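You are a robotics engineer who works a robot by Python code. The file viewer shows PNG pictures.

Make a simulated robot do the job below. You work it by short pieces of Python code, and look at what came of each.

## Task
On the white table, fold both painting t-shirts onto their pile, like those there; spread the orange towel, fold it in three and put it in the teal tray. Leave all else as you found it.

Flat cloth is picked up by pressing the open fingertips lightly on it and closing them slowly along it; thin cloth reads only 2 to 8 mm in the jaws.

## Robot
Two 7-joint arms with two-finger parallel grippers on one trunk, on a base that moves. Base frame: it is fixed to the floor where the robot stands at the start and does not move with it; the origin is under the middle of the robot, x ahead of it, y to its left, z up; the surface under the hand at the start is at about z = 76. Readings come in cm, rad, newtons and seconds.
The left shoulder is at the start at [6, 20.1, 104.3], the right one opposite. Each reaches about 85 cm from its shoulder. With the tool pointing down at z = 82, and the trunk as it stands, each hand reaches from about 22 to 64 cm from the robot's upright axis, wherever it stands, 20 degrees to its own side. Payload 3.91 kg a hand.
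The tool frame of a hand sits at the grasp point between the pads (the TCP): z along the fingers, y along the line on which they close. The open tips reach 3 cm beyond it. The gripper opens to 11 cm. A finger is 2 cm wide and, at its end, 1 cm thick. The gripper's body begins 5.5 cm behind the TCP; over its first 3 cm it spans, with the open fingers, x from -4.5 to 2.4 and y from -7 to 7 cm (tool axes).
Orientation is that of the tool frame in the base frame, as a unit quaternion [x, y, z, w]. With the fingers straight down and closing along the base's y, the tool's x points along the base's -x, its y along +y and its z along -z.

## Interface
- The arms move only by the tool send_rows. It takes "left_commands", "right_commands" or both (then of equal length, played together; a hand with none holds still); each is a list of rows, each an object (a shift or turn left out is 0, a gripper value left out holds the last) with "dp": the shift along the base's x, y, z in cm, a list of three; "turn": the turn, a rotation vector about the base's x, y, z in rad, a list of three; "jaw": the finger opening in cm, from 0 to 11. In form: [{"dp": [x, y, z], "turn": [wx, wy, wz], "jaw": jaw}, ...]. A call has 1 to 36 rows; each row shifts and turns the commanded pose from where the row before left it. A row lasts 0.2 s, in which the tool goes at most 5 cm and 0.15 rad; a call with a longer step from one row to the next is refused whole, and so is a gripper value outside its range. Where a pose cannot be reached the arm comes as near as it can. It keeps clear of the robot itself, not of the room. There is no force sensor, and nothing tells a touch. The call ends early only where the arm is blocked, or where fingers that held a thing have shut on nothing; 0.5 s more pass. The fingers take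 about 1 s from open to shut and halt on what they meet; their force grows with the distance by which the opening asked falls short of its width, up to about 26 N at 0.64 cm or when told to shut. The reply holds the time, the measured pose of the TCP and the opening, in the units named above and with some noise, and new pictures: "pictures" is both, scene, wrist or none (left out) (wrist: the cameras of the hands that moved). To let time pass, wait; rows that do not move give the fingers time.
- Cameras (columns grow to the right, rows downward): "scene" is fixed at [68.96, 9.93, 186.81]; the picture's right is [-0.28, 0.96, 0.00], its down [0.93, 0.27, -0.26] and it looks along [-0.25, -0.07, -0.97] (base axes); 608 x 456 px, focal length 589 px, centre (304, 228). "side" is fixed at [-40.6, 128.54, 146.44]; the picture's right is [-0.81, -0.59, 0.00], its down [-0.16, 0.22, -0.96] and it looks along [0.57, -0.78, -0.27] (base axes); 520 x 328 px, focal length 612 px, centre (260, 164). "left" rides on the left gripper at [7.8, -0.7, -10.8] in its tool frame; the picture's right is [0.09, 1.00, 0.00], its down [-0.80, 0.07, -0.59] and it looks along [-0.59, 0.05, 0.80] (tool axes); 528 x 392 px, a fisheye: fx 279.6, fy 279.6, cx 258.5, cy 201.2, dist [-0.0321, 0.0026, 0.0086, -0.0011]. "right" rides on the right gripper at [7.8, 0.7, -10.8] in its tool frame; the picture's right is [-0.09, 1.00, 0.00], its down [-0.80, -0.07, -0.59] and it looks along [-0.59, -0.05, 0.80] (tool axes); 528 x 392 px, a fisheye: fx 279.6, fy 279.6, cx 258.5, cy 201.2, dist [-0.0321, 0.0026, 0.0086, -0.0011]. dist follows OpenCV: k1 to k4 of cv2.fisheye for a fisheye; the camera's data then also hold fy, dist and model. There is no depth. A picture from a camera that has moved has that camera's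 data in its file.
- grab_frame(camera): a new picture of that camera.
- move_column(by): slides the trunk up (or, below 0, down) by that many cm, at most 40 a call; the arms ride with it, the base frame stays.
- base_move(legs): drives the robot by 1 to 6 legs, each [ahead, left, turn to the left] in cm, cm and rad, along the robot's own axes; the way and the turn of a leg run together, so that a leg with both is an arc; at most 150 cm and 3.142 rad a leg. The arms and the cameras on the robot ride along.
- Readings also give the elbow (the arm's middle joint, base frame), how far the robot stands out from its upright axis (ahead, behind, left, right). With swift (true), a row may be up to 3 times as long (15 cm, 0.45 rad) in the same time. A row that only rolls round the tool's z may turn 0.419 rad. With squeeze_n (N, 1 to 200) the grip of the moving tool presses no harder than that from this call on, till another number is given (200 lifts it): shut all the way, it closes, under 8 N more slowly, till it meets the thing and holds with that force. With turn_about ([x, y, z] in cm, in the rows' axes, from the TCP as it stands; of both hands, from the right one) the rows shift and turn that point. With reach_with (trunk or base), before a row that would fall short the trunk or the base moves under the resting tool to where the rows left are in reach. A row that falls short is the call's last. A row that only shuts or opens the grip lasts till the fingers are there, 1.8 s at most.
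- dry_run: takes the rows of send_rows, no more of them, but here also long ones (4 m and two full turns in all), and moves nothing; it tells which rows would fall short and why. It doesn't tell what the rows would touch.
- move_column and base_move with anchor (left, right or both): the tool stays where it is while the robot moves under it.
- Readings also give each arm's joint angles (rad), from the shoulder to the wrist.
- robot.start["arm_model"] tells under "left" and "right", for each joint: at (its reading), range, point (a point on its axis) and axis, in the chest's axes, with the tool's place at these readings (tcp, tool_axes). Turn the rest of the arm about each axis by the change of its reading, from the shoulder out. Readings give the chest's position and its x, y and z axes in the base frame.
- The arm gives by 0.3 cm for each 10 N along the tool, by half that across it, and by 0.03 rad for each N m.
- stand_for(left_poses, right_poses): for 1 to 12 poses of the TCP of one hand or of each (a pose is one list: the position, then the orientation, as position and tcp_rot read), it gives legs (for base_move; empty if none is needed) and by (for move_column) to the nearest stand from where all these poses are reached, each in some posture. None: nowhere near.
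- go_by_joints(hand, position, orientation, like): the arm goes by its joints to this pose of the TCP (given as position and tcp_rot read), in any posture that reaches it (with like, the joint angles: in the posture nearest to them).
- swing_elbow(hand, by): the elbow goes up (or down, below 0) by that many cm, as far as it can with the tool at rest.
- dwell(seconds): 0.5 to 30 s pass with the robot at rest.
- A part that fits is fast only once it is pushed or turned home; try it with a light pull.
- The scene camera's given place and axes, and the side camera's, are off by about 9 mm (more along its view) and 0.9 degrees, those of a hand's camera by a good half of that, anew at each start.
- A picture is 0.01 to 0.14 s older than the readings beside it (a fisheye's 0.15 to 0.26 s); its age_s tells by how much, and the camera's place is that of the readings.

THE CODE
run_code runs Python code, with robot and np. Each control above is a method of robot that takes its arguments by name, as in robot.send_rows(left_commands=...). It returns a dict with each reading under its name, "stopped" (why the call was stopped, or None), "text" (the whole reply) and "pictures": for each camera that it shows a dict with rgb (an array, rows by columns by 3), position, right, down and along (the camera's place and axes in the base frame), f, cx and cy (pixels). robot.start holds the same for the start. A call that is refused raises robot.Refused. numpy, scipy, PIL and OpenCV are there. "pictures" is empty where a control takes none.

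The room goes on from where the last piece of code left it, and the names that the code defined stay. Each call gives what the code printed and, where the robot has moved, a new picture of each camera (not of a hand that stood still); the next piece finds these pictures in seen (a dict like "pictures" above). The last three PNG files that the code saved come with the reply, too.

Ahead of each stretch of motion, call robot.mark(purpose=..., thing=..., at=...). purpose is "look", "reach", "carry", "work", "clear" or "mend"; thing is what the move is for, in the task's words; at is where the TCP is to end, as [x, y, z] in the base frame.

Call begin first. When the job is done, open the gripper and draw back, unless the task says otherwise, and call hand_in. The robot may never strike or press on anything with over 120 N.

Request:
begin()

```text
The code runs in /workdir/runs/start0.
clock: 0.0
left_position: [37.11, 24.85, 124.65]
left_tcp_rot: [0.0, 1.0, 0.001, 0.001]
left_opening: 10.99
left_joint angles: [-0.185, 0.054, 0.127, 1.314, -0.358, 1.864, 0.223]
left_elbow: [7.8, 31.4, 136.1]
right_position: [36.51, -9.21, 129.57]
right_tcp_rot: [-0.001, 1.0, -0.001, -0.001]
right_opening: 10.99
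right_joint angles: [-0.873, 0.29, -0.243, 1.065, -0.232, 1.995, 0.555]
right_elbow: [12.2, -24.3, 137.3]
trunk travel left (down, up): [-48.7, 10.3]
robot x, y, heading: [0.26, -0.26, 0.001]
stands out: [42.0, 29.0, 38.0, 32.0]
chest position: [0.13, 0.04, 104.3]
chest axes: [[1.0, 0.0, -0.0012], [0.0, 1.0, -0.0004], [0.0012, 0.0004, 1.0]]
at 0 s; pictures: scene, right, left, side
```

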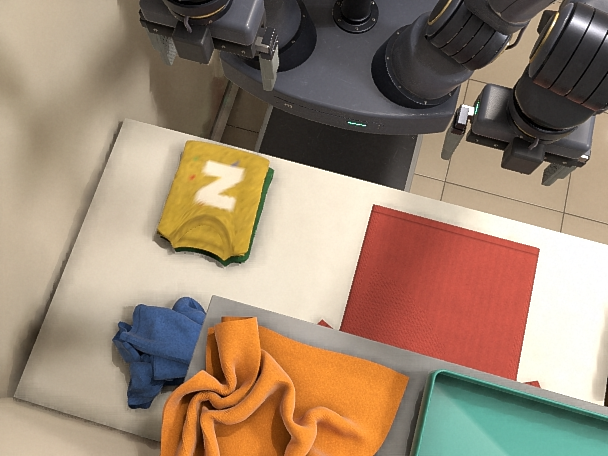

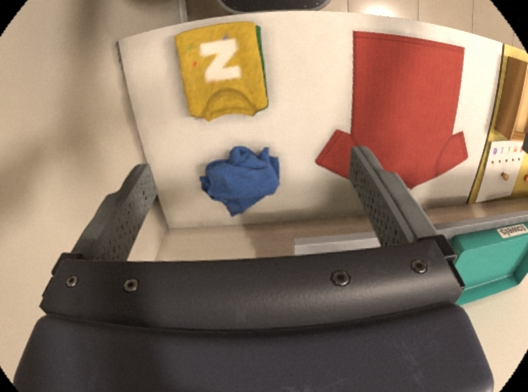

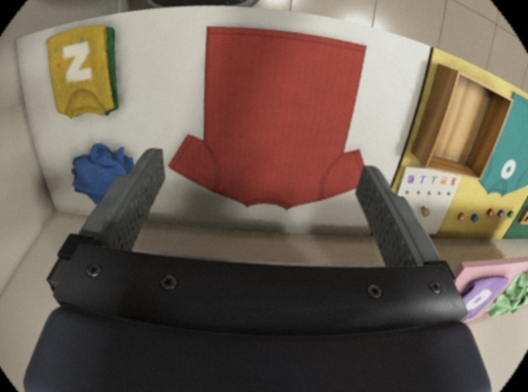

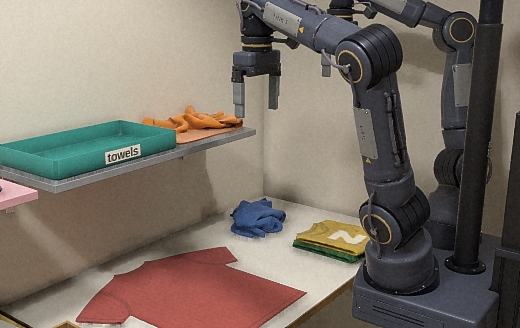

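```python
import numpy as np, cv2
from PIL import Image
print(robot.start.keys())
for k,v in robot.start['pictures'].items():
    print(k, {a:(b if a!='rgb' else b.shape) for a,b in v.items()})
def sv(name,rgb,s=2,box=None):
    im=Image.fromarray(rgb)
    if box: im=im.crop(box)
    im=im.resize((int(im.width*s),int(im.height*s)),Image.LANCZOS); im.save(name)
P0=robot.start['pictures']
sv('scene.png',P0['scene']['rgb'],2.5)
sv('side.png',P0['side']['rgb'],3)
sv('right.png',P0['right']['rgb'],3)
print(robot.start['arm_model'])
print([a for a in dir(robot) if not a.startswith('_')])
```

```text
dict_keys(['stopped', 'text', 'clock', 'left_position', 'left_tcp_rot', 'left_opening', 'left_joint angles', 'left_elbow', 'right_position', 'right_tcp_rot', 'right_opening', 'right_joint angles', 'right_elbow', 'trunk travel left (down, up)', 'robot x, y, heading', 'stands out', 'chest position', 'chest axes', 'pictures', 'arm_model'])
scene {'position': array([ 68.96,   9.93, 186.81]), 'right': array([-0.2797,  0.9601,  0.    ]), 'down': array([ 0.9275,  0.2702, -0.2585]), 'along': array([-0.2481, -0.0723, -0.966 ]), 'f': 588.7, 'cx': 304.0, 'cy': 228.0, 'age_s': 0.025, 'rgb': (456, 608, 3)}
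right {'position': array([ 28.82,  -8.55, 140.39]), 'right': array([ 0.0846,  0.9965, -0.0017]), 'down': array([ 0.802 , -0.067 ,  0.5936]), 'along': array([ 0.5913, -0.0516, -0.8048]), 'f': 279.6, 'cx': 258.5, 'cy': 201.2, 'fy': 279.6, 'dist': array([-0.0321,  0.0026,  0.0086, -0.0011]), 'model': 'fisheye', 'age_s': 0.206, 'rgb': (392, 528, 3)}
left {'position': array([ 29.35,  24.17, 135.42]), 'right': array([-9.080e-02,  9.958e-01,  7.000e-04]), 'down': array([0.7999, 0.0725, 0.5957]), 'along': array([ 0.5933,  0.0547, -0.8032]), 'f': 279.6, 'cx': 258.5, 'cy': 201.2, 'fy': 279.6, 'dist': array([-0.0321,  0.0026,  0.0086, -0.0011]), 'model': 'fisheye', 'age_s': 0.166, 'rgb': (392, 528, 3)}
side {'position': array([-40.6 , 128.54, 146.44]), 'right': array([-0.805 , -0.5932,  0.    ]), 'down': array([-0.1587,  0.2154, -0.9636]), 'along': array([ 0.5716, -0.7757, -0.2675]), 'f': 612.1, 'cx': 260.0, 'cy': 164.0, 'age_s': 0.047, 'rgb': (328, 520, 3)}
{'left': {'at': [-0.18535, 0.05428, 0.12654, 1.31511, -0.35744, 1.86436, 0.22393], 'range': [[-2.25147, 2.25147], [-1.46608, 2.05949], [-2.56563, 2.56563], [0.03491, 2.6529], [-2.86234, 2.86234], [-2.00713, 2.00713], [-3.00197, 3.00197]], 'point': [[5.89, 14.59, -15.08], [5.87, 20.1, 0.04], [6.4, 23.47, 9.59], [7.64, 31.34, 31.86], [16.95, 29.22, 34.78], [36.73, 24.71, 40.97], [36.76, 24.73, 33.97]], 'axis': [[-0.0012, 0.3425, 0.9395], [0.1847, 0.9234, -0.3364], [-0.0522, -0.3326, -0.9416], [0.3072, 0.8918, -0.3321], [-0.9325, 0.2125, -0.292], [0.2213, 0.9752, 0.0028], [-0.0033, -0.0021, 1.0]], 'slides': [False, False, False, False, False, False, False], 'tcp': [36.8, 24.76, 20.47], 'tool_axes': [[-1.0, -0.0008, -0.0033], [-0.0008, 1.0, 0.0021], [0.0033, 0.0021, -1.0]]}, 'right': {'at': [-0.87232, 0.2906, -0.24312, 1.06465, -0.23265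, 1.99578, 0.55536], 'range': [[-2.25147, 2.25147], [-1.46608, 2.05949], [-2.56563, 2.56563], [0.03491, 2.6529], [-2.86234, 2.86234], [-2.00713, 2.00713], [-3.00197, 3.00197]], 'point': [[5.89, -14.66, -15.09], [5.87, -20.18, 0.02], [7.73, -21.43, 9.91], [12.06, -24.33, 32.99], [19.78, -19.52, 37.11], [36.18, -9.3, 45.87], [36.18, -9.31, 38.87]], 'axis': [[0.0012, 0.3433, -0.9393], [-0.7661, 0.604, 0.2198], [0.183, -0.1229, 0.9754], [-0.5952, 0.7758, 0.2094], [0.7731, 0.4817, 0.4127], [-0.5286, 0.8489, -0.0006], [0.0007, -0.0003, -1.0]], 'slides': [False, False, False, False, False, False, False], 'tcp': [36.19, -9.31, 25.37], 'tool_axes': [[-1.0, -0.0016, -0.0007], [-0.0016, 1.0, -0.0003], [0.0007, -0.0003, -1.0]]}}
['Refused', 'start']
at 0 s; pictures: scene.png, side.png, right.png
```

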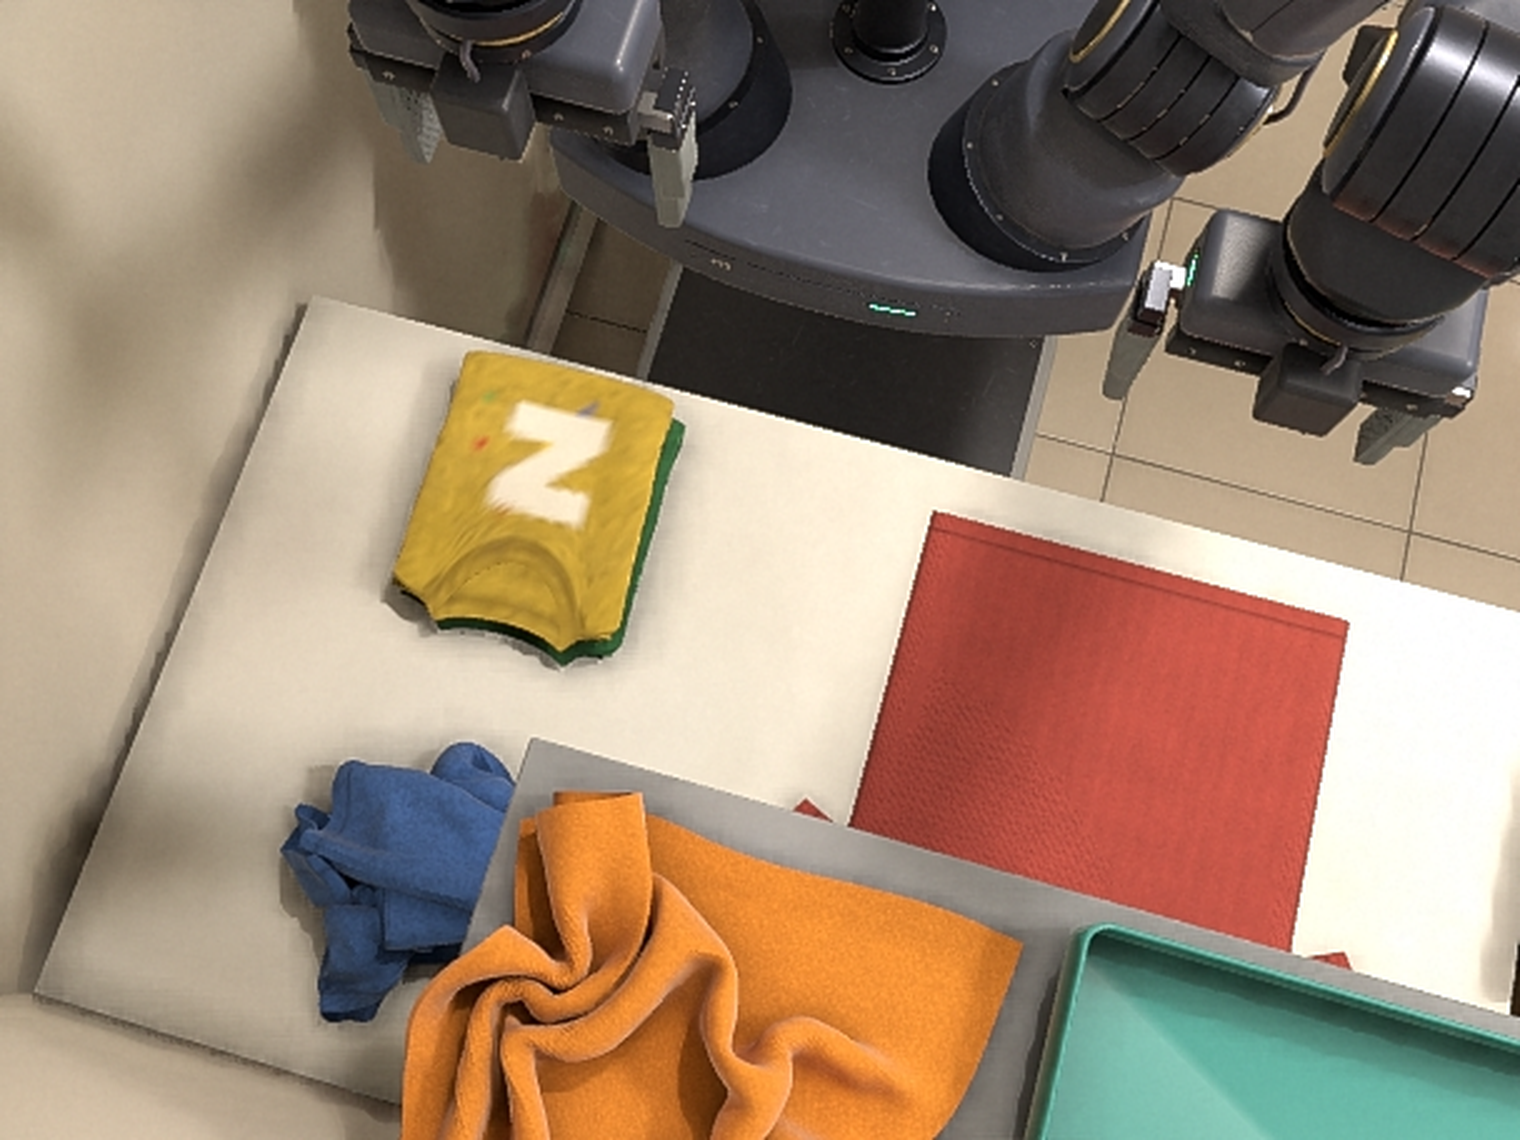

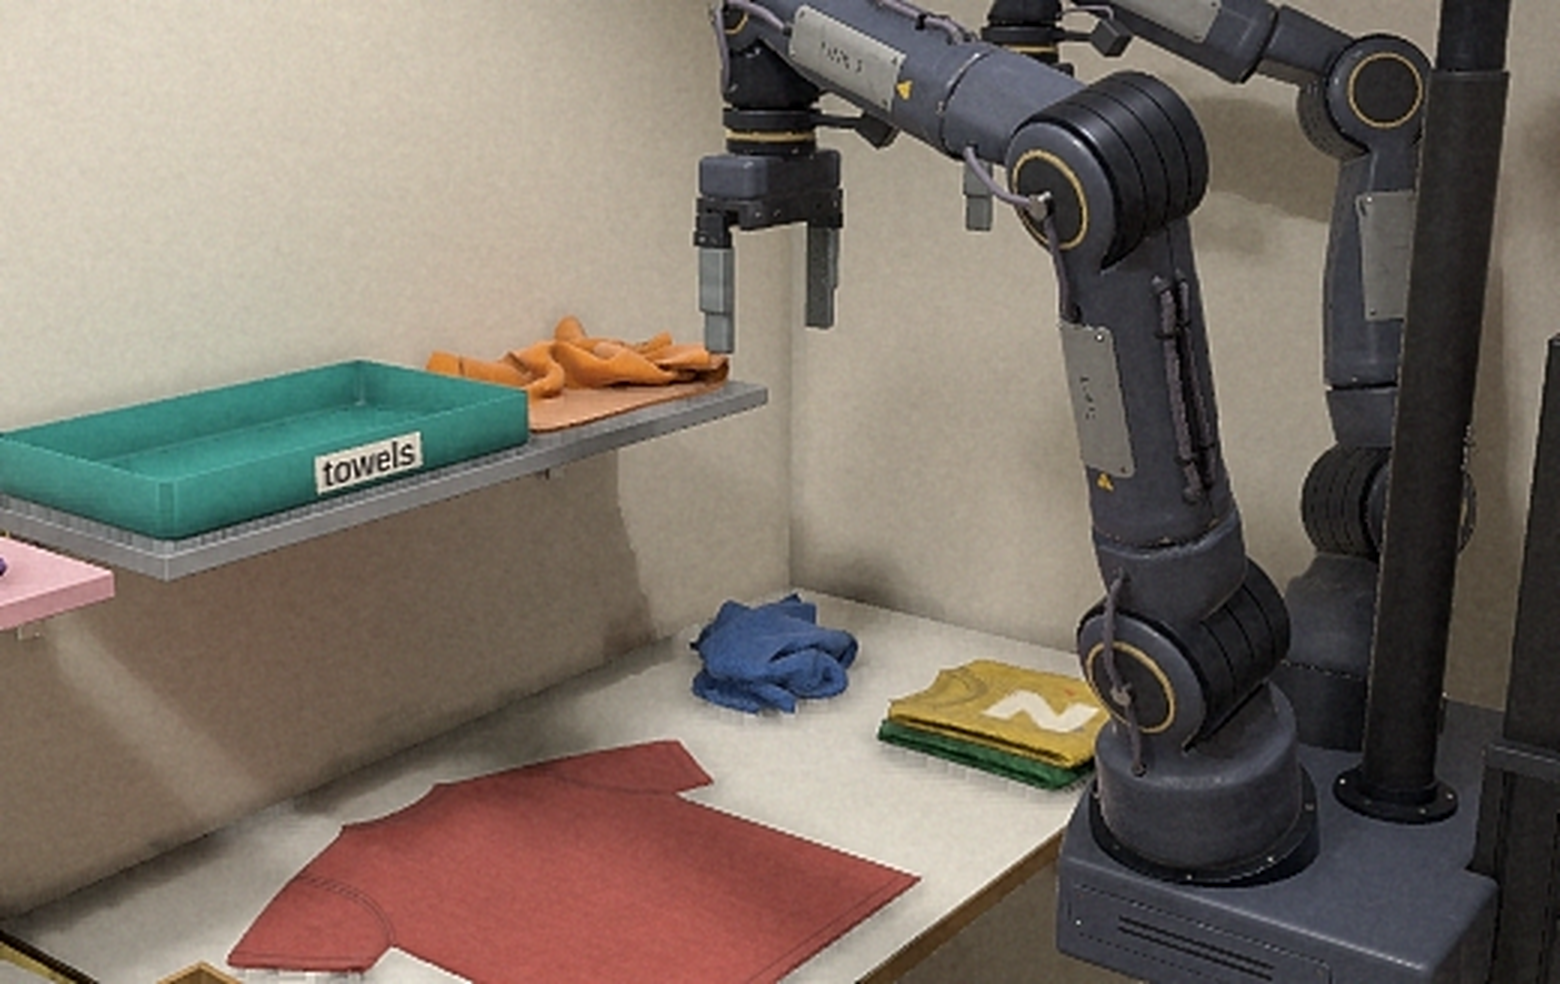

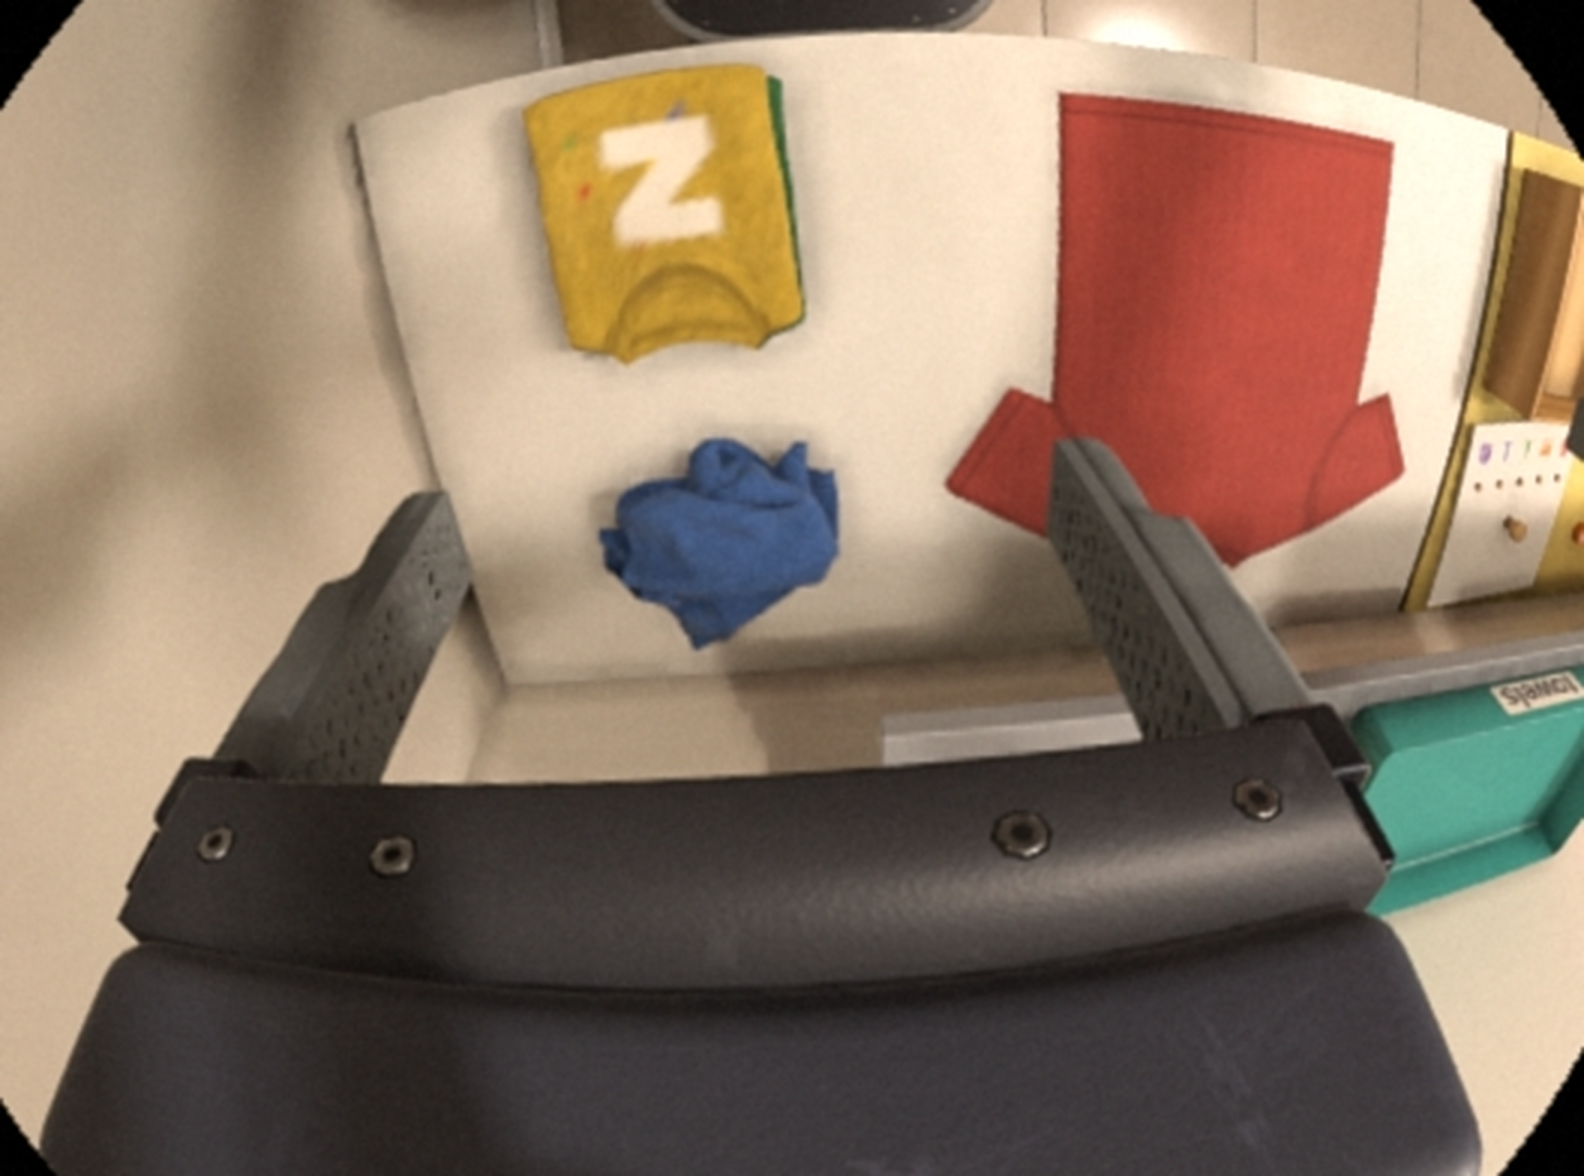

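```python
from scipy.spatial.transform import Rotation as Rot
def proj(c,P):
    P=np.asarray(P,float); d=P-c['position']
    x=d@c['right']; y=d@c['down']; z=d@c['along']
    if c.get('model')=='fisheye':
        r=np.hypot(x,y); th=np.arctan2(r,z); k=c['dist']
        td=th*(1+k[0]*th**2+k[1]*th**4+k[2]*th**6+k[3]*th**8)
        s=td/np.maximum(r,1e-9)
        return np.stack([c['cx']+c['f']*x*s,c['cy']+c['f']*y*s],-1)
    return np.stack([c['cx']+c['f']*x/z,c['cy']+c['f']*y/z],-1)
def ray(c,u,v):
    x=(u-c['cx'])/c['f']; y=(v-c['cy'])/c['f']
    if c.get('model')=='fisheye':
        td=np.hypot(x,y); k=c['dist']; th=td
        for _ in range(20):
            th=td/(1+k[0]*th**2+k[1]*th**4+k[2]*th**6+k[3]*th**8)
        s=np.sin(th)/max(td,1e-9); d=x*s*c['right']+y*s*c['down']+np.cos(th)*c['along']
    else: d=x*c['right']+y*c['down']+c['along']
    return d/np.linalg.norm(d)
def onz(c,u,v,z):
    d=ray(c,u,v); return c['position']+d*(z-c['position'][2])/d[2]
def tri(obs):
    A=np.zeros((3,3)); b=np.zeros(3)
    for c,u,v in obs:
        d=ray(c,u,v); M=np.eye(3)-np.outer(d,d); A+=M; b+=M@c['position']
    p=np.linalg.solve(A,b)
    return p.round(2),[ (proj(c,p)-[u,v]).round(1) for c,u,v in obs]
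def ortho(c,z,xr=(15,85),yr=(-50,70),s=12,name=None,grid=5):
    # up = +x (far), left = +y
    xs=np.arange(xr[1],xr[0],-1/s); ys=np.arange(yr[1],yr[0],-1/s)
    X,Y=np.meshgrid(xs,ys,indexing='ij')
    uv=proj(c,np.stack([X,Y,np.full_like(X,z)],-1)).astype(np.float32)
    im=cv2.remap(c['rgb'],uv[...,0],uv[...,1],cv2.INTER_CUBIC)
    if grid:
        ov=im.copy()
        for x in np.arange(np.ceil(xr[0]/grid)*grid,xr[1],grid):
            r=int((xr[1]-x)*s); cv2.line(ov,(0,r),(im.shape[1],r),(0,255,255) if x%10==0 else (255,255,255),1)
        for y in np.arange(np.ceil(yr[0]/grid)*grid,yr[1],grid):
            q=int((yr[1]-y)*s); cv2.line(ov,(q,0),(q,im.shape[0]),(0,255,255) if y%10==0 else (255,255,255),1)
        im=cv2.addWeighted(ov,0.3,im,0.7,0)
        for x in np.arange(np.ceil(xr[0]/grid)*grid,xr[1],grid):
            cv2.putText(im,'%d'%x,(2,int((xr[1]-x)*s)+4),0,0.45,(0,0,0),1,cv2.LINE_AA)
        for y in np.arange(np.ceil(yr[0]/grid)*grid,yr[1],grid):
            cv2.putText(im,'%d'%y,(int((yr[1]-y)*s)-8,12),0,0.45,(0,0,0),1,cv2.LINE_AA)
    if name: Image.fromarray(im).save(name)
    return im
S,D,L,R=P0['scene'],P0['side'],P0['left'],P0['right']
print('red hem R',tri([(S,373.5,205),(R,353.5,31.5),(L,207.5,27),(D,306.5,292.7)]))
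print('red hem L',tri([(S,539,248.5),(R,464,48),(L,366,46)]))
print('red hem R',tri([(R,353.5,31.5),(L,207.5,27)]))
print('red hem L',tri([(R,464,48),(L,366,46)]))
print('table corner far',tri([(S,14,398),(R,169,229),(D,264,196)]))
print('shelf corner',tri([(S,212.5,295.5),(D,255.5,129),(R,294.5,246)]))
ortho(S,76,name='a.png');ortho(L,76,name='b.png');ortho(R,76,name='c.png');
```

```text
red hem R (array([30.82, 13.25, 75.67]), [array([ 0.5, -6. ]), array([1.5, 1.8]), array([-2.9,  2.2]), array([-1.8,  2.7])])
red hem L (array([30.43, 47.91, 73.25]), [array([ 3.7, -0.9]), array([-0.6, -0.3]), array([-2.2,  0.9])])
red hem R (array([30.39, 13.52, 73.77]), [array([-0. , -0.2]), array([0. , 0.2])])
red hem L (array([30.3 , 48.61, 72.72]), [array([ 0.1, -0.7]), array([-0.2,  0.8])])
table corner far (array([ 84.86, -41.83,  75.49]), [array([-7., -8.]), array([ 2.2, -1.1]), array([-3.8,  0.3])])
shelf corner (array([ 60.69,  -5.49, 109.72]), [array([-3.2, -6.2]), array([-2.7,  0.9]), array([0.8, 0.5])])
at 0 s; pictures: a.png, b.png, c.png
```

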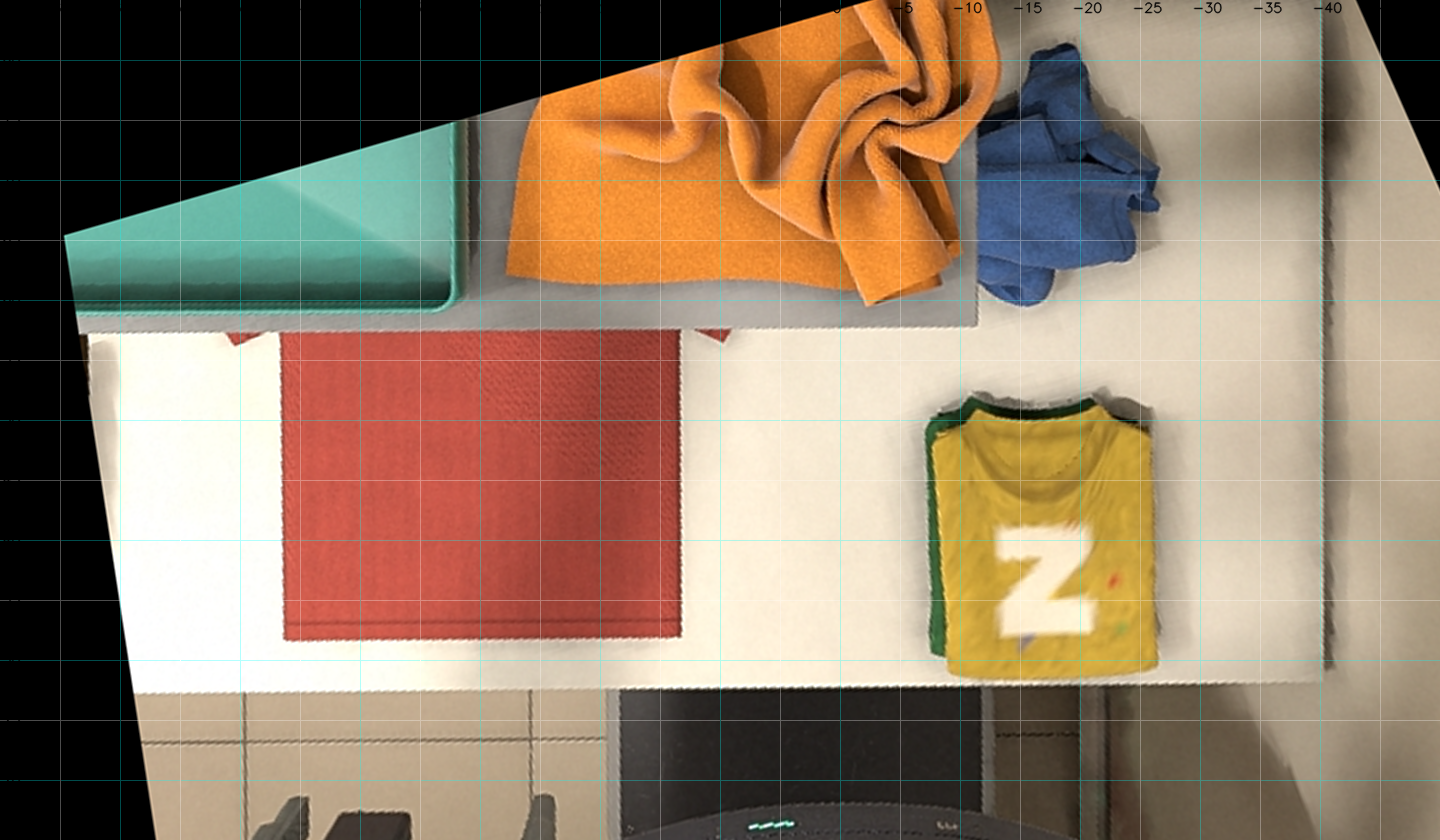

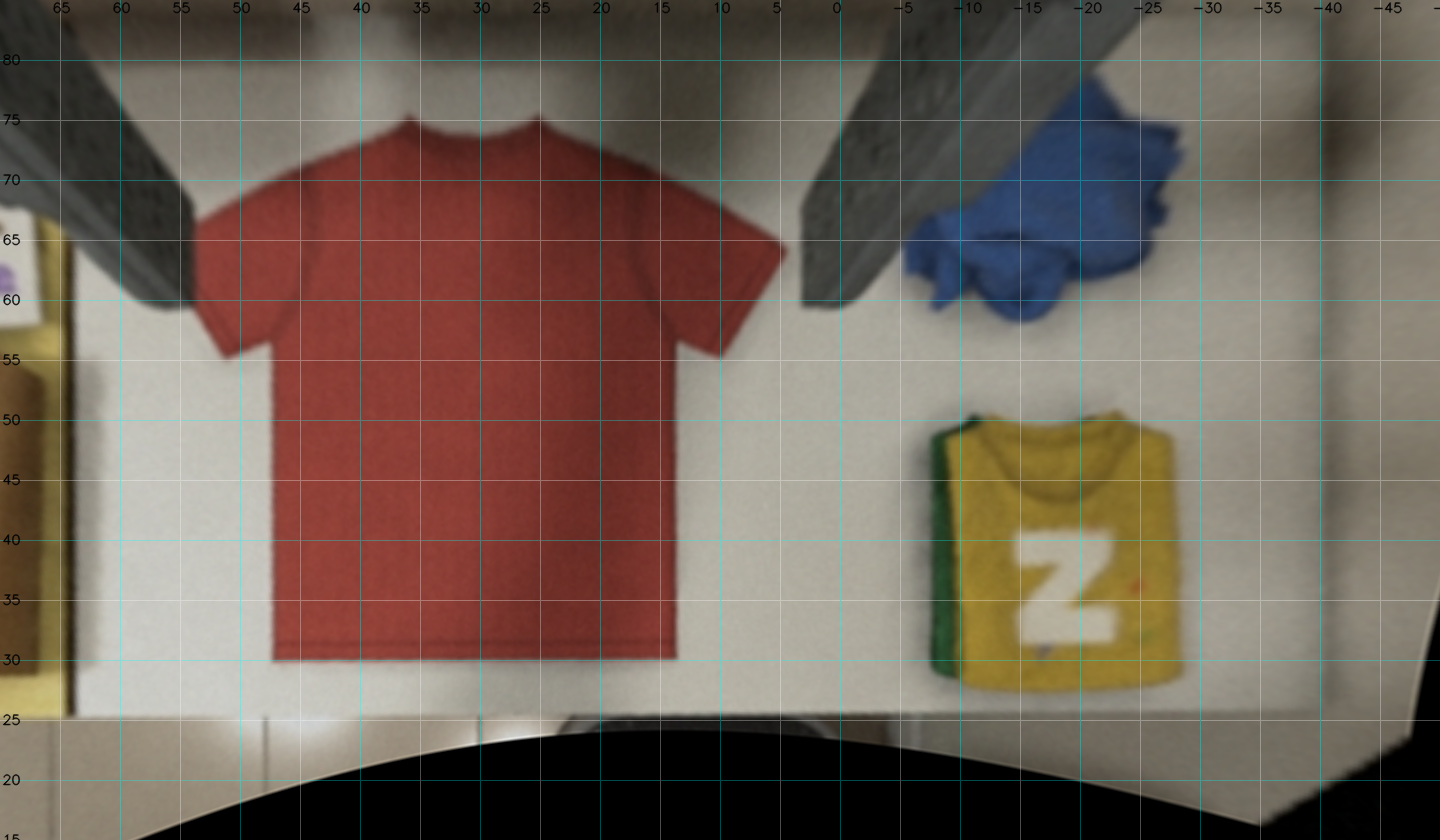

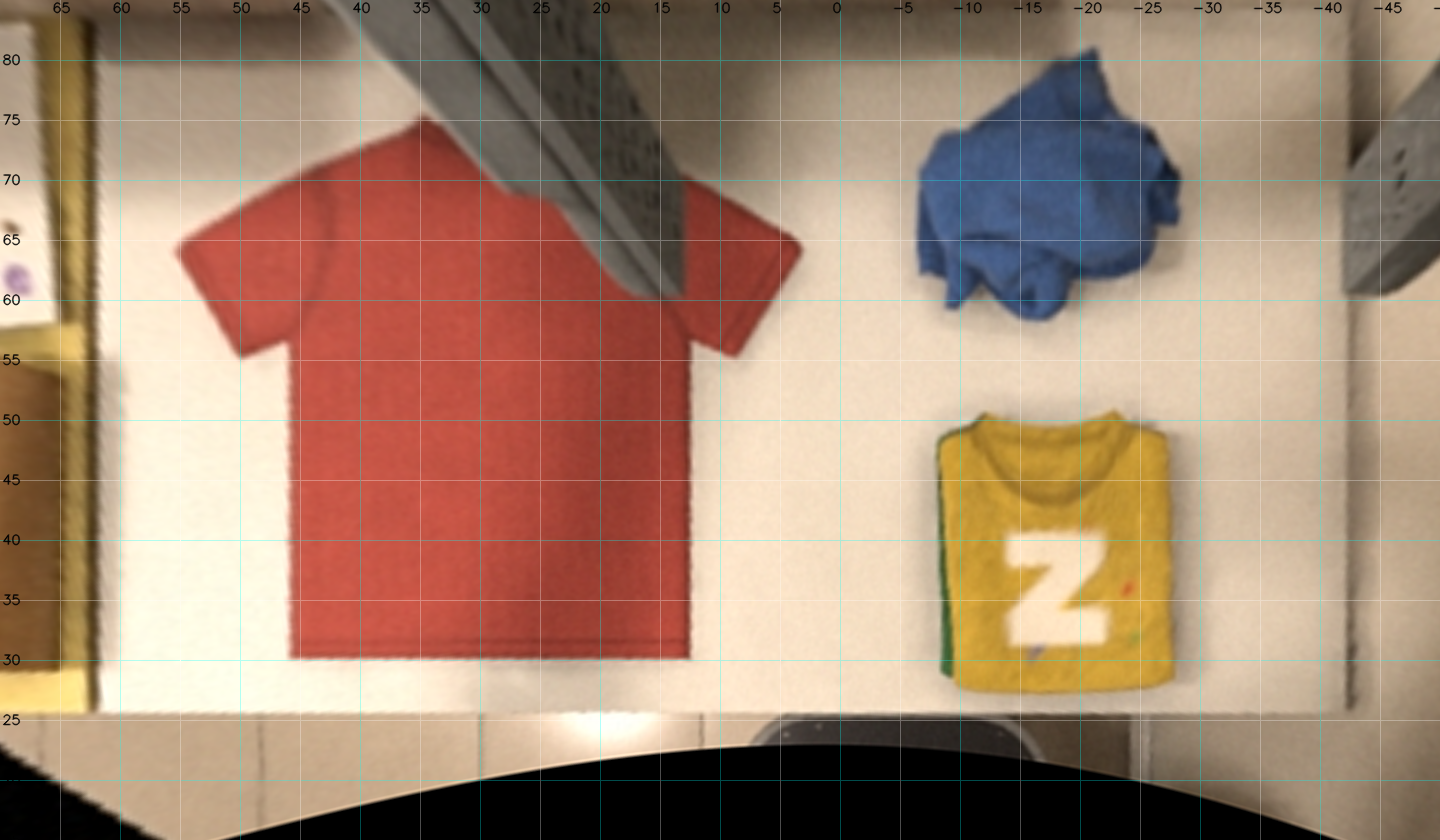

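```python
sv('a.png',L['rgb'],3)
AM=robot.start['arm_model']
def fk(h,q):
    m=AM[h]; T=np.eye(4); pts=[]; axs=[]
    for i in range(7):
        p=np.array(m['point'][i]); a=np.array(m['axis'][i]); a/=np.linalg.norm(a)
        pts.append(T[:3,:3]@p+T[:3,3]); axs.append(T[:3,:3]@a)
        Rm=Rot.from_rotvec(a*(q[i]-m['at'][i])).as_matrix()
        Ti=np.eye(4); Ti[:3,:3]=Rm; Ti[:3,3]=p-Rm@p
        T=T@Ti
    tcp=T[:3,:3]@np.array(m['tcp'])+T[:3,3]
    Rt=T[:3,:3]@np.array(m['tool_axes']).T
    return tcp,Rt,np.array(pts),np.array(axs)
print(fk('left',robot.start['left_joint angles'])[:3])
# shelf and tray
print('shelf near-right corner top',tri([(S,212.5,295.5),(D,255.5,129)]))
for nm,uv in dict(shelfL=(55,185),shelfLb=(55,193),shelfR=(255.5,129),shelfRb=(255.5,135)).items():
    d=ray(D,*uv); 
    for x in (60,61): print(nm,x,(D['position']+d*(x-D['position'][0])/d[0]).round(1))
print('tray near right top',tri([(S,436,373),(D,175.5,131)]))
for nm,uv in dict(tNL=(55,160.5),tNR=(175.5,131),tFR=(120,120.5),tFL=(0,145)).items():
    print(nm,onz(D,*uv,115).round(1),onz(D,*uv,116).round(1))
r=robot.dry_run(right_commands=[{'dp':[20,15,-40],'turn':[0,-0.6,0]}])
print(r)
```

```text
(array([36.81739035, 24.77721103, 20.5098524 ]), array([[-9.99992939e-01, -3.95017687e-04,  5.05046244e-03],
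       [-3.91197783e-04,  1.00000018e+00,  2.12762808e-03],
       [-5.04961630e-03,  2.12828913e-03, -9.99992633e-01]]), array([[ 5.89000000e+00,  1.45900000e+01, -1.50800000e+01],
       [ 5.87000068e+00,  2.00999998e+01,  4.00000833e-02],
       [ 6.39725044e+00,  2.34707208e+01,  9.58989784e+00],
       [ 7.63083379e+00,  3.13424017e+01,  3.18596601e+01],
       [ 1.69378425e+01,  2.92269595e+01,  3.47924732e+01],
       [ 3.67115080e+01,  2.47266392e+01,  4.10096971e+01],
       [ 3.67537584e+01,  2.47468362e+01,  3.40097609e+01]]))
shelf near-right corner top (array([ 60.69,  -5.37, 109.83]), [array([-2.5, -6. ]), array([-3. ,  0.6])])
shelfL 60 [ 60.   60.  110.3]
shelfL 61 [ 61.   59.3 109.9]
shelfLb 60 [ 60.   60.1 108.7]
shelfLb 61 [ 61.   59.5 108.3]
shelfR 60 [ 60.   -5.9 110. ]
shelfR 61 [ 61.   -7.2 109.7]
shelfRb 60 [ 60.   -5.9 108.3]
shelfRb 61 [ 61.   -7.2 107.9]
tray near right top (array([ 62.67,  24.16, 114.46]), [array([-3.1, -5.3]), array([-2.9, -0.2])])
tNL [ 60.5  59.1 115. ] [ 57.2  61.4 116. ]
tNR [ 60.2  25.6 115. ] [ 57.   28.9 116. ]
tFR [ 80.6  25.  115. ] [ 76.7  28.3 116. ]
tFL [ 80.9  58.4 115. ] [ 77.1  60.6 116. ]
{'stopped': None, 'text': 'every row is in reach', 'every row is in reach': '', 'pictures': {}}
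at 0 s; pictures: scene, side, a.png
```

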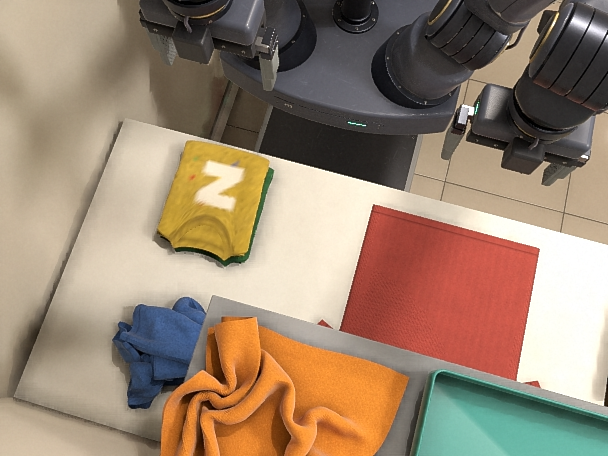

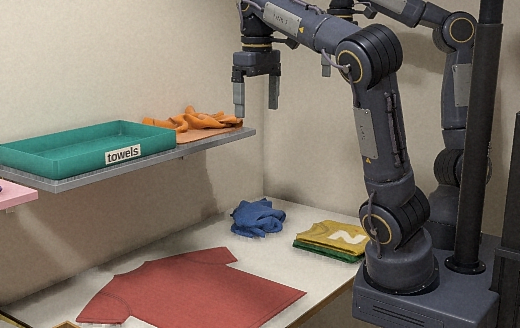

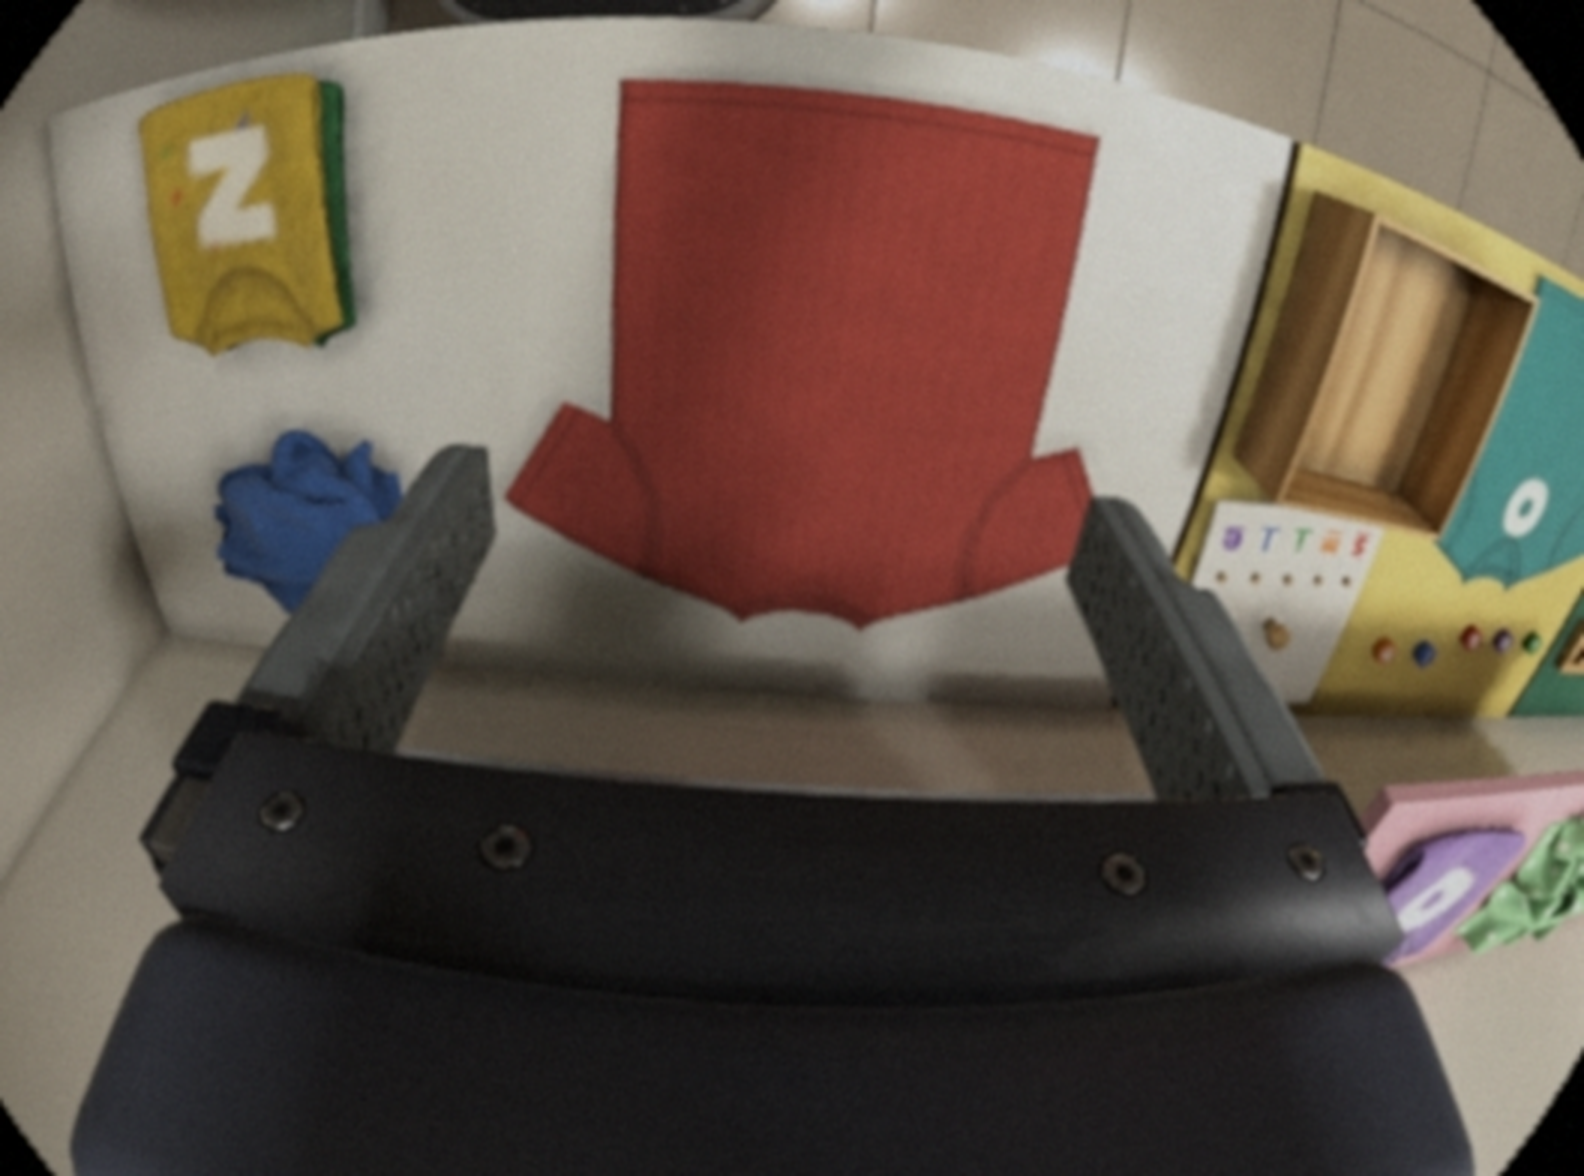

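```python
R0=Rot.from_quat([0,1,0,0])
def ori(yaw=0,pitch=0,roll=0,spin=0):
    # spin about own z first (deg, + = CCW from above), pitch + = fingers point ahead, roll + = fingers point left, then yaw about base z
    return Rot.from_euler('z',yaw,degrees=True)*Rot.from_euler('x',roll,degrees=True)*Rot.from_euler('y',-pitch,degrees=True)*Rot.from_euler('z',spin,degrees=True)*R0
ST=dict(robot.start)
def chest(st=None):
    st=st or ST
    return np.array(st['chest position']),np.array(st['chest axes']).T
def ik(h,p,Rr,q0,ch,n=60):
    cp,cR=ch; pt=cR.T@(np.array(p)-cp); Rt=cR.T@Rr.as_matrix(); q=np.array(q0,float)
    rg=np.array(AM[h]['range'])
    for i in range(n):
        t,Rm,pts,axs=fk(h,q)
        e=np.r_[(pt-t)/30,Rot.from_matrix(Rt@Rm.T).as_rotvec()]
        if np.linalg.norm(e)<2e-4: break
        J=np.vstack([np.cross(axs,t-pts).T/30,axs.T])
        dq=J.T@np.linalg.solve(J@J.T+1e-3*np.eye(6),e)
        dq*=min(1,0.2/np.abs(dq).max()); q=np.clip(q+dq,rg[:,0],rg[:,1])
    return q,np.linalg.norm(e[:3])*30
def body(h,q,ch):
    cp,cR=ch; t,Rm,pts,axs=fk(h,q); W=lambda p:cp+cR@p
    out=[]
    def seg(a,b,r,n=8):
        for s in np.linspace(0,1,n): out.append(np.r_[W(a+(b-a)*s),r])
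    seg(pts[1],pts[3],5.3); seg(pts[3],pts[5],4.3); seg(pts[5],t-9*Rm[:,2],4.5,4)
    for y in (-5,-2,2,5):
        for x in (-2.3,0.2): out.append(np.r_[W(t+Rm@np.array([x,y,-7.5])),2.5])
    out.append(np.r_[W(t+Rm@np.array([7.8,0,-11.5])),2.5])
    return np.array(out)
def boxd(B,lo,hi):
    d=np.maximum(np.maximum(np.array(lo)-B[:,:3],B[:,:3]-np.array(hi)),0)
    return (np.linalg.norm(d,axis=1)-B[:,3]).min()
def clear(B):
    return dict(shelf=round(min(boxd(B,[59.3,-6,107.8],[85,61,110.3]),boxd(B,[60.5,24,110],[85,60,115.3]),boxd(B,[59,62,106],[85,140,111])),1),table=round((B[:,2]-B[:,3]).min()-76,1),wall=round((B[:,1]-B[:,3]).min()+42,1))
def pair(A,B):
    return round((np.linalg.norm(A[:,None,:3]-B[None,:,:3],axis=2)-A[:,None,3]-B[None,:,3]).min(),1)
def simulate(Lw,Rw,ch=None,q=None,n=6,show=True):
    ch=ch or chest(); q=dict(q or {h:ST[h+' joint angles'.replace(' joint','_joint')] for h in ('left','right')})
    cur={}
    for h in q:
        t,Rm,_,_=fk(h,q[h]); cur[h]=(ch[0]+ch[1]@t,Rot.from_matrix(ch[1]@Rm))
    for k in range(max(len(Lw or []),len(Rw or []))):
        mn={}
        for s in np.linspace(0,1,n+1)[1:]:
            Bs={};err={}
            for h,w in (('left',Lw),('right',Rw)):
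                err[h]=0
                if w:
                    p,r=w[k]; p0,r0=cur[h]
                    q[h],err[h]=ik(h,p0+(np.array(p)-p0)*s,Rot.from_rotvec((r*r0.inv()).as_rotvec()*s)*r0,q[h],ch)
                Bs[h]=body(h,q[h],ch)
                for a,b in clear(Bs[h]).items(): mn[h[0]+a]=min(mn.get(h[0]+a,99),b)
            mn['pair']=min(mn.get('pair',99),pair(Bs['left'],Bs['right']))
        for h,w in (('left',Lw),('right',Rw)):
            if w: cur[h]=(np.array(w[k][0],float),w[k][1])
        if show: print(k,{a:float(b) for a,b in mn.items() if b<12},'err',round(err['left'],1),round(err['right'],1),'elb',Bs['left'][7,:3].round(),Bs['right'][7,:3].round(),'\n    ',np.round(q['left'],2),np.round(q['right'],2))
    return q
for by in (15,22,30):
    ch=(np.array([0.1,by,104.3]),np.eye(3)); print('base',by)
    Lw=[((33,25,100),ori()),((31.8,16,79),ori()),((31.8,21,85),ori()),((31.8,26,80),ori())]
    Rw=[((52,5,100),ori(pitch=25)),((62,7,79),ori(pitch=35)),((62,21,90),ori(pitch=40)),((62,35,80),ori(pitch=35))]
    simulate(Lw,Rw,ch)
```

```text
base 15
0 {'rshelf': 5.9, 'pair': 10.7} err 0.0 0.0 elb [ 14.  44. 136.] [ 19.  -6. 135.] 
     [-0.32  0.24  0.22  2.08 -0.41  1.05  0.78] [-0.66  0.52 -0.38  1.77 -0.47  0.62  0.62]
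1 {'ltable': 7.5, 'rshelf': 5.3, 'rtable': 5.4, 'pair': 6.7} err 0.0 0.0 elb [ 29.  28. 128.] [ 32.   7. 121.] 
     [-0.57  0.94 -0.01  2.1  -0.78  0.41  1.33] [-0.58  1.21 -0.58  1.54 -0.49 -0.    0.86]
2 {'ltable': 8.5, 'rshelf': 5.0, 'rtable': 7.1, 'pair': 2.2} err 0.0 0.0 elb [ 25.  36. 132.] [ 26.  13. 125.] 
     [-0.42  0.68  0.07  2.2  -0.72  0.55  1.16] [-0.89  1.17 -0.61  1.38 -0.4   0.31  0.97]
3 {'ltable': 8.5, 'rshelf': 5.7, 'rtable': 6.4, 'pair': -2.8} err 0.0 0.0 elb [ 28.  35. 130.] [ 28.  19. 112.] 
     [-0.37  0.77 -0.11  2.27 -0.9   0.33  1.18] [-0.85  1.6  -0.49  0.77 -0.32  0.63  1.04]
base 22
0 {'rshelf': 5.9, 'pair': 10.7} err 0.0 0.0 elb [ 18.  48. 136.] [ 18.  -2. 136.] 
     [-0.45  0.39  0.28  1.98 -0.42  1.07  0.97] [-0.53  0.43 -0.41  1.81 -0.42  0.58  0.42]
1 {'ltable': 7.5, 'rshelf': 5.3, 'rtable': 5.4, 'pair': 7.4} err 0.0 0.0 elb [ 29.  31. 127.] [ 34.   8. 122.] 
     [-0.66  1.04  0.07  1.93 -0.71  0.52  1.38] [-0.41  1.12 -0.54  1.6  -0.4  -0.07  0.59]
2 {'ltable': 8.5, 'rshelf': 5.0, 'rtable': 7.1, 'pair': 1.6} err 0.0 0.0 elb [ 26.  38. 131.] [ 26.  17. 127.] 
     [-0.56  0.8   0.13  2.07 -0.67  0.62  1.27] [-0.84  1.09 -0.67  1.53 -0.25  0.17  0.74]
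3 {'ltable': 8.5, 'rshelf': 5.7, 'rtable': 6.4, 'pair': -4.8} err 0.0 0.0 elb [ 28.  38. 129.] [ 27.  25. 116.] 
     [-0.51  0.87 -0.02  2.16 -0.81  0.4   1.29] [-0.88  1.49 -0.61  1.08 -0.15  0.41  0.9 ]
base 30
0 {'rshelf': 5.9, 'pair': 10.7} err 0.0 0.0 elb [ 21.  50. 134.] [ 17.   3. 135.] 
     [-0.59  0.57  0.31  1.81 -0.44  1.11  1.14] [-0.36  0.36 -0.44  1.81 -0.3   0.56  0.12]
1 {'ltable': 7.5, 'rshelf': 5.3, 'rtable': 5.4, 'pair': 7.7} err 0.0 0.0 elb [ 29.  35. 124.] [ 34.   7. 123.] 
     [-0.75  1.16  0.15  1.7  -0.64  0.66  1.41] [-0.14  1.01 -0.38  1.61 -0.22 -0.07  0.15]
2 {'ltable': 8.5, 'rshelf': 5.0, 'rtable': 7.1, 'pair': 2.1} err 0.0 0.0 elb [ 27.  41. 129.] [ 27.  20. 128.] 
     [-0.68  0.94  0.18  1.86 -0.61  0.72  1.34] [-0.7   0.98 -0.67  1.64 -0.    0.07  0.32]
3 {'ltable': 8.5, 'rshelf': 5.7, 'rtable': 6.4, 'pair': -5.6} err 0.0 0.0 elb [ 29.  41. 128.] [ 28.  31. 118.] 
     [-0.63  0.98  0.07  1.99 -0.72  0.51  1.37] [-0.85  1.4  -0.7   1.31  0.16  0.23  0.54]
at 0 s; pictures: none, as the robot has not moved
```

```python
for by in (22,26,30):
    ch=(np.array([0.1,by,104.3]),np.eye(3)); print('base',by)
    Rw=[((32,8,100),ori()),((31.8,16,79),ori()),((31.8,21,85),ori()),((31.8,26,80),ori())]
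    Lw=[((52,25,98),ori(pitch=25,yaw=-15)),((62.5,7,79),ori(pitch=33,yaw=-20)),((62.5,21,90),ori(pitch=38)),((62.5,35,80),ori(pitch=33,yaw=10))]
    simulate(Lw,Rw,ch)
```

```text
base 22
0 {'lshelf': 4.8, 'pair': 10.3} err 0.0 0.0 elb [ 24.  45. 133.] [ 10.  -6. 137.] 
     [-0.37  0.61  0.1   1.73 -0.76  0.65  0.69] [-0.74  0.15 -0.35  2.14 -0.32  1.02  0.57]
1 {'lshelf': 5.0, 'ltable': 5.9, 'rtable': 7.5, 'pair': 4.2} err 0.0 0.0 elb [ 35.  28. 115.] [ 26.  11. 130.] 
     [-0.53  1.4  -0.02  1.05 -0.93  0.43  0.9 ] [-0.7   0.91 -0.31  2.19 -0.27  0.24  0.76]
2 {'lshelf': 4.0, 'ltable': 7.5, 'rtable': 8.5, 'pair': 4.2} err 0.0 0.0 elb [ 29.  32. 127.] [ 22.  10. 133.] 
     [-0.63  1.02 -0.31  1.45 -0.95  0.38  1.25] [-0.84  0.78 -0.26  2.11 -0.21  0.49  0.83]
3 {'lshelf': 4.7, 'ltable': 6.9, 'rtable': 8.5, 'pair': 5.3} err 0.0 0.0 elb [ 33.  34. 123.] [ 24.  16. 129.] 
     [-0.45  1.13 -0.49  1.53 -0.99  0.15  1.37] [-0.88  1.   -0.22  1.99 -0.17  0.41  0.9 ]
base 26
0 {'lshelf': 4.8, 'pair': 10.3} err 0.0 0.0 elb [ 25.  47. 132.] [  8.  -4. 137.] 
     [-0.44  0.67  0.12  1.66 -0.78  0.69  0.77] [-0.68  0.08 -0.41  2.16 -0.36  1.03  0.47]
1 {'lshelf': 5.0, 'ltable': 5.9, 'rtable': 7.5, 'pair': 4.2} err 0.0 0.0 elb [ 34.  30. 113.] [ 27.  12. 130.] 
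     [-0.56  1.49  0.04  0.9  -0.93  0.53  0.88] [-0.62  0.86 -0.36  2.25 -0.28  0.2   0.65]
2 {'lshelf': 4.0, 'ltable': 7.5, 'rtable': 8.5, 'pair': 4.4} err 0.0 0.0 elb [ 30.  35. 126.] [ 22.  12. 134.] 
     [-0.65  1.08 -0.24  1.36 -0.97  0.47  1.29] [-0.79  0.72 -0.32  2.19 -0.22  0.45  0.73]
3 {'lshelf': 4.7, 'ltable': 6.9, 'rtable': 8.5, 'pair': 5.7} err 0.0 0.0 elb [ 33.  37. 122.] [ 24.  18. 130.] 
     [-0.49  1.16 -0.43  1.49 -1.03  0.23  1.44] [-0.83  0.95 -0.27  2.08 -0.17  0.35  0.81]
base 30
0 {'lshelf': 4.8, 'pair': 10.3} err 0.0 0.0 elb [ 26.  48. 131.] [  7.  -1. 136.] 
     [-0.5   0.74  0.14  1.58 -0.8   0.74  0.84] [-0.62  0.03 -0.48  2.16 -0.39  1.04  0.35]
1 {'lshelf': 5.0, 'ltable': 5.9, 'rtable': 7.5, 'pair': 4.1} err 0.0 0.0 elb [ 34.  32. 110.] [ 27.  14. 130.] 
     [-0.6   1.59  0.11  0.7  -0.91  0.64  0.82] [-0.53  0.82 -0.41  2.29 -0.28  0.17  0.5 ]
2 {'lshelf': 4.0, 'ltable': 7.5, 'rtable': 8.5, 'pair': 4.4} err 0.0 0.0 elb [ 30.  37. 124.] [ 21.  14. 134.] 
     [-0.66  1.14 -0.17  1.25 -0.98  0.57  1.3 ] [-0.73  0.67 -0.39  2.25 -0.21  0.41  0.61]
3 {'lshelf': 4.7, 'ltable': 6.9, 'rtable': 8.5, 'pair': 6.0} err 0.0 0.0 elb [ 33.  40. 122.] [ 25.  20. 130.] 
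     [-0.52  1.19 -0.35  1.43 -1.05  0.32  1.48] [-0.78  0.91 -0.32  2.16 -0.15  0.29  0.7 ]
at 0 s; pictures: none, as the robot has not moved
```

```python
from scipy.interpolate import PchipInterpolator
CMD={}; JAW={'left':11.0,'right':11.0}
def sync(r,hands=('left','right')):
    for h in hands:
        CMD[h]=(np.array(r[h+'_position'],float),Rot.from_quat(r[h+'_tcp_rot']))
def upd(r,quiet=False):
    for k,v in r.items():
        if k!='pictures': ST[k]=v
    if not quiet:
        print('t',r.get('clock'),'stopped:',r['stopped'],'base',ST['robot x, y, heading'],'chest z',ST['chest position'][2])
        for h in ('left','right'):
            p=np.array(ST[h+'_position']); 
            print(' ',h,p,'err',(p-CMD[h][0]).round(2),'ang %.3f'%np.linalg.norm((Rot.from_quat(ST[h+'_tcp_rot'])*CMD[h][1].inv()).as_rotvec()),'jaw',ST[h+'_opening'],'elb',ST[h+'_elbow'],'q',ST[h+'_joint angles'])
    return r
sync(robot.start)
robot.mark(purpose='reach',thing='red painting t-shirt',at=[37,54,124.6])
r=robot.base_move(legs=[[0,29,0]])
sync(r); upd(r); print(r['text'])
```

```text
t 2.4 stopped: None base [-0.21, 29.64, -0.008] chest z 104.3
  left [ 37.58  54.09 124.62] err [0. 0. 0.] ang 0.000 jaw 10.99 elb [8.4, 60.9, 136.1] q [-0.185, 0.056, 0.126, 1.314, -0.356, 1.864, 0.223]
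  right [ 36.53  20.03 129.57] err [0. 0. 0.] ang 0.000 jaw 10.99 elb [12.1, 5.2, 137.3] q [-0.873, 0.291, -0.243, 1.065, -0.232, 1.997, 0.555]
clock: 2.4
left_position: [37.58, 54.09, 124.62]
left_tcp_rot: [0.006, 1.0, 0.0, 0.0]
left_opening: 10.99
left_joint angles: [-0.185, 0.056, 0.126, 1.314, -0.356, 1.864, 0.223]
left_elbow: [8.4, 60.9, 136.1]
right_position: [36.53, 20.03, 129.57]
right_tcp_rot: [0.005, 1.0, -0.001, -0.002]
right_opening: 10.99
right_joint angles: [-0.873, 0.291, -0.243, 1.065, -0.232, 1.997, 0.555]
right_elbow: [12.1, 5.2, 137.3]
trunk travel left (down, up): [-48.7, 10.3]
robot x, y, heading: [-0.21, 29.64, -0.008]
stands out: [42.0, 29.0, 38.0, 32.0]
chest position: [0.27, 29.71, 104.3]
chest axes: [[0.9999, -0.0125, -0.0012], [0.0125, 0.9999, -0.0007], [0.0012, 0.0007, 1.0]]
at 2 s; pictures: scene, right, left, side
```

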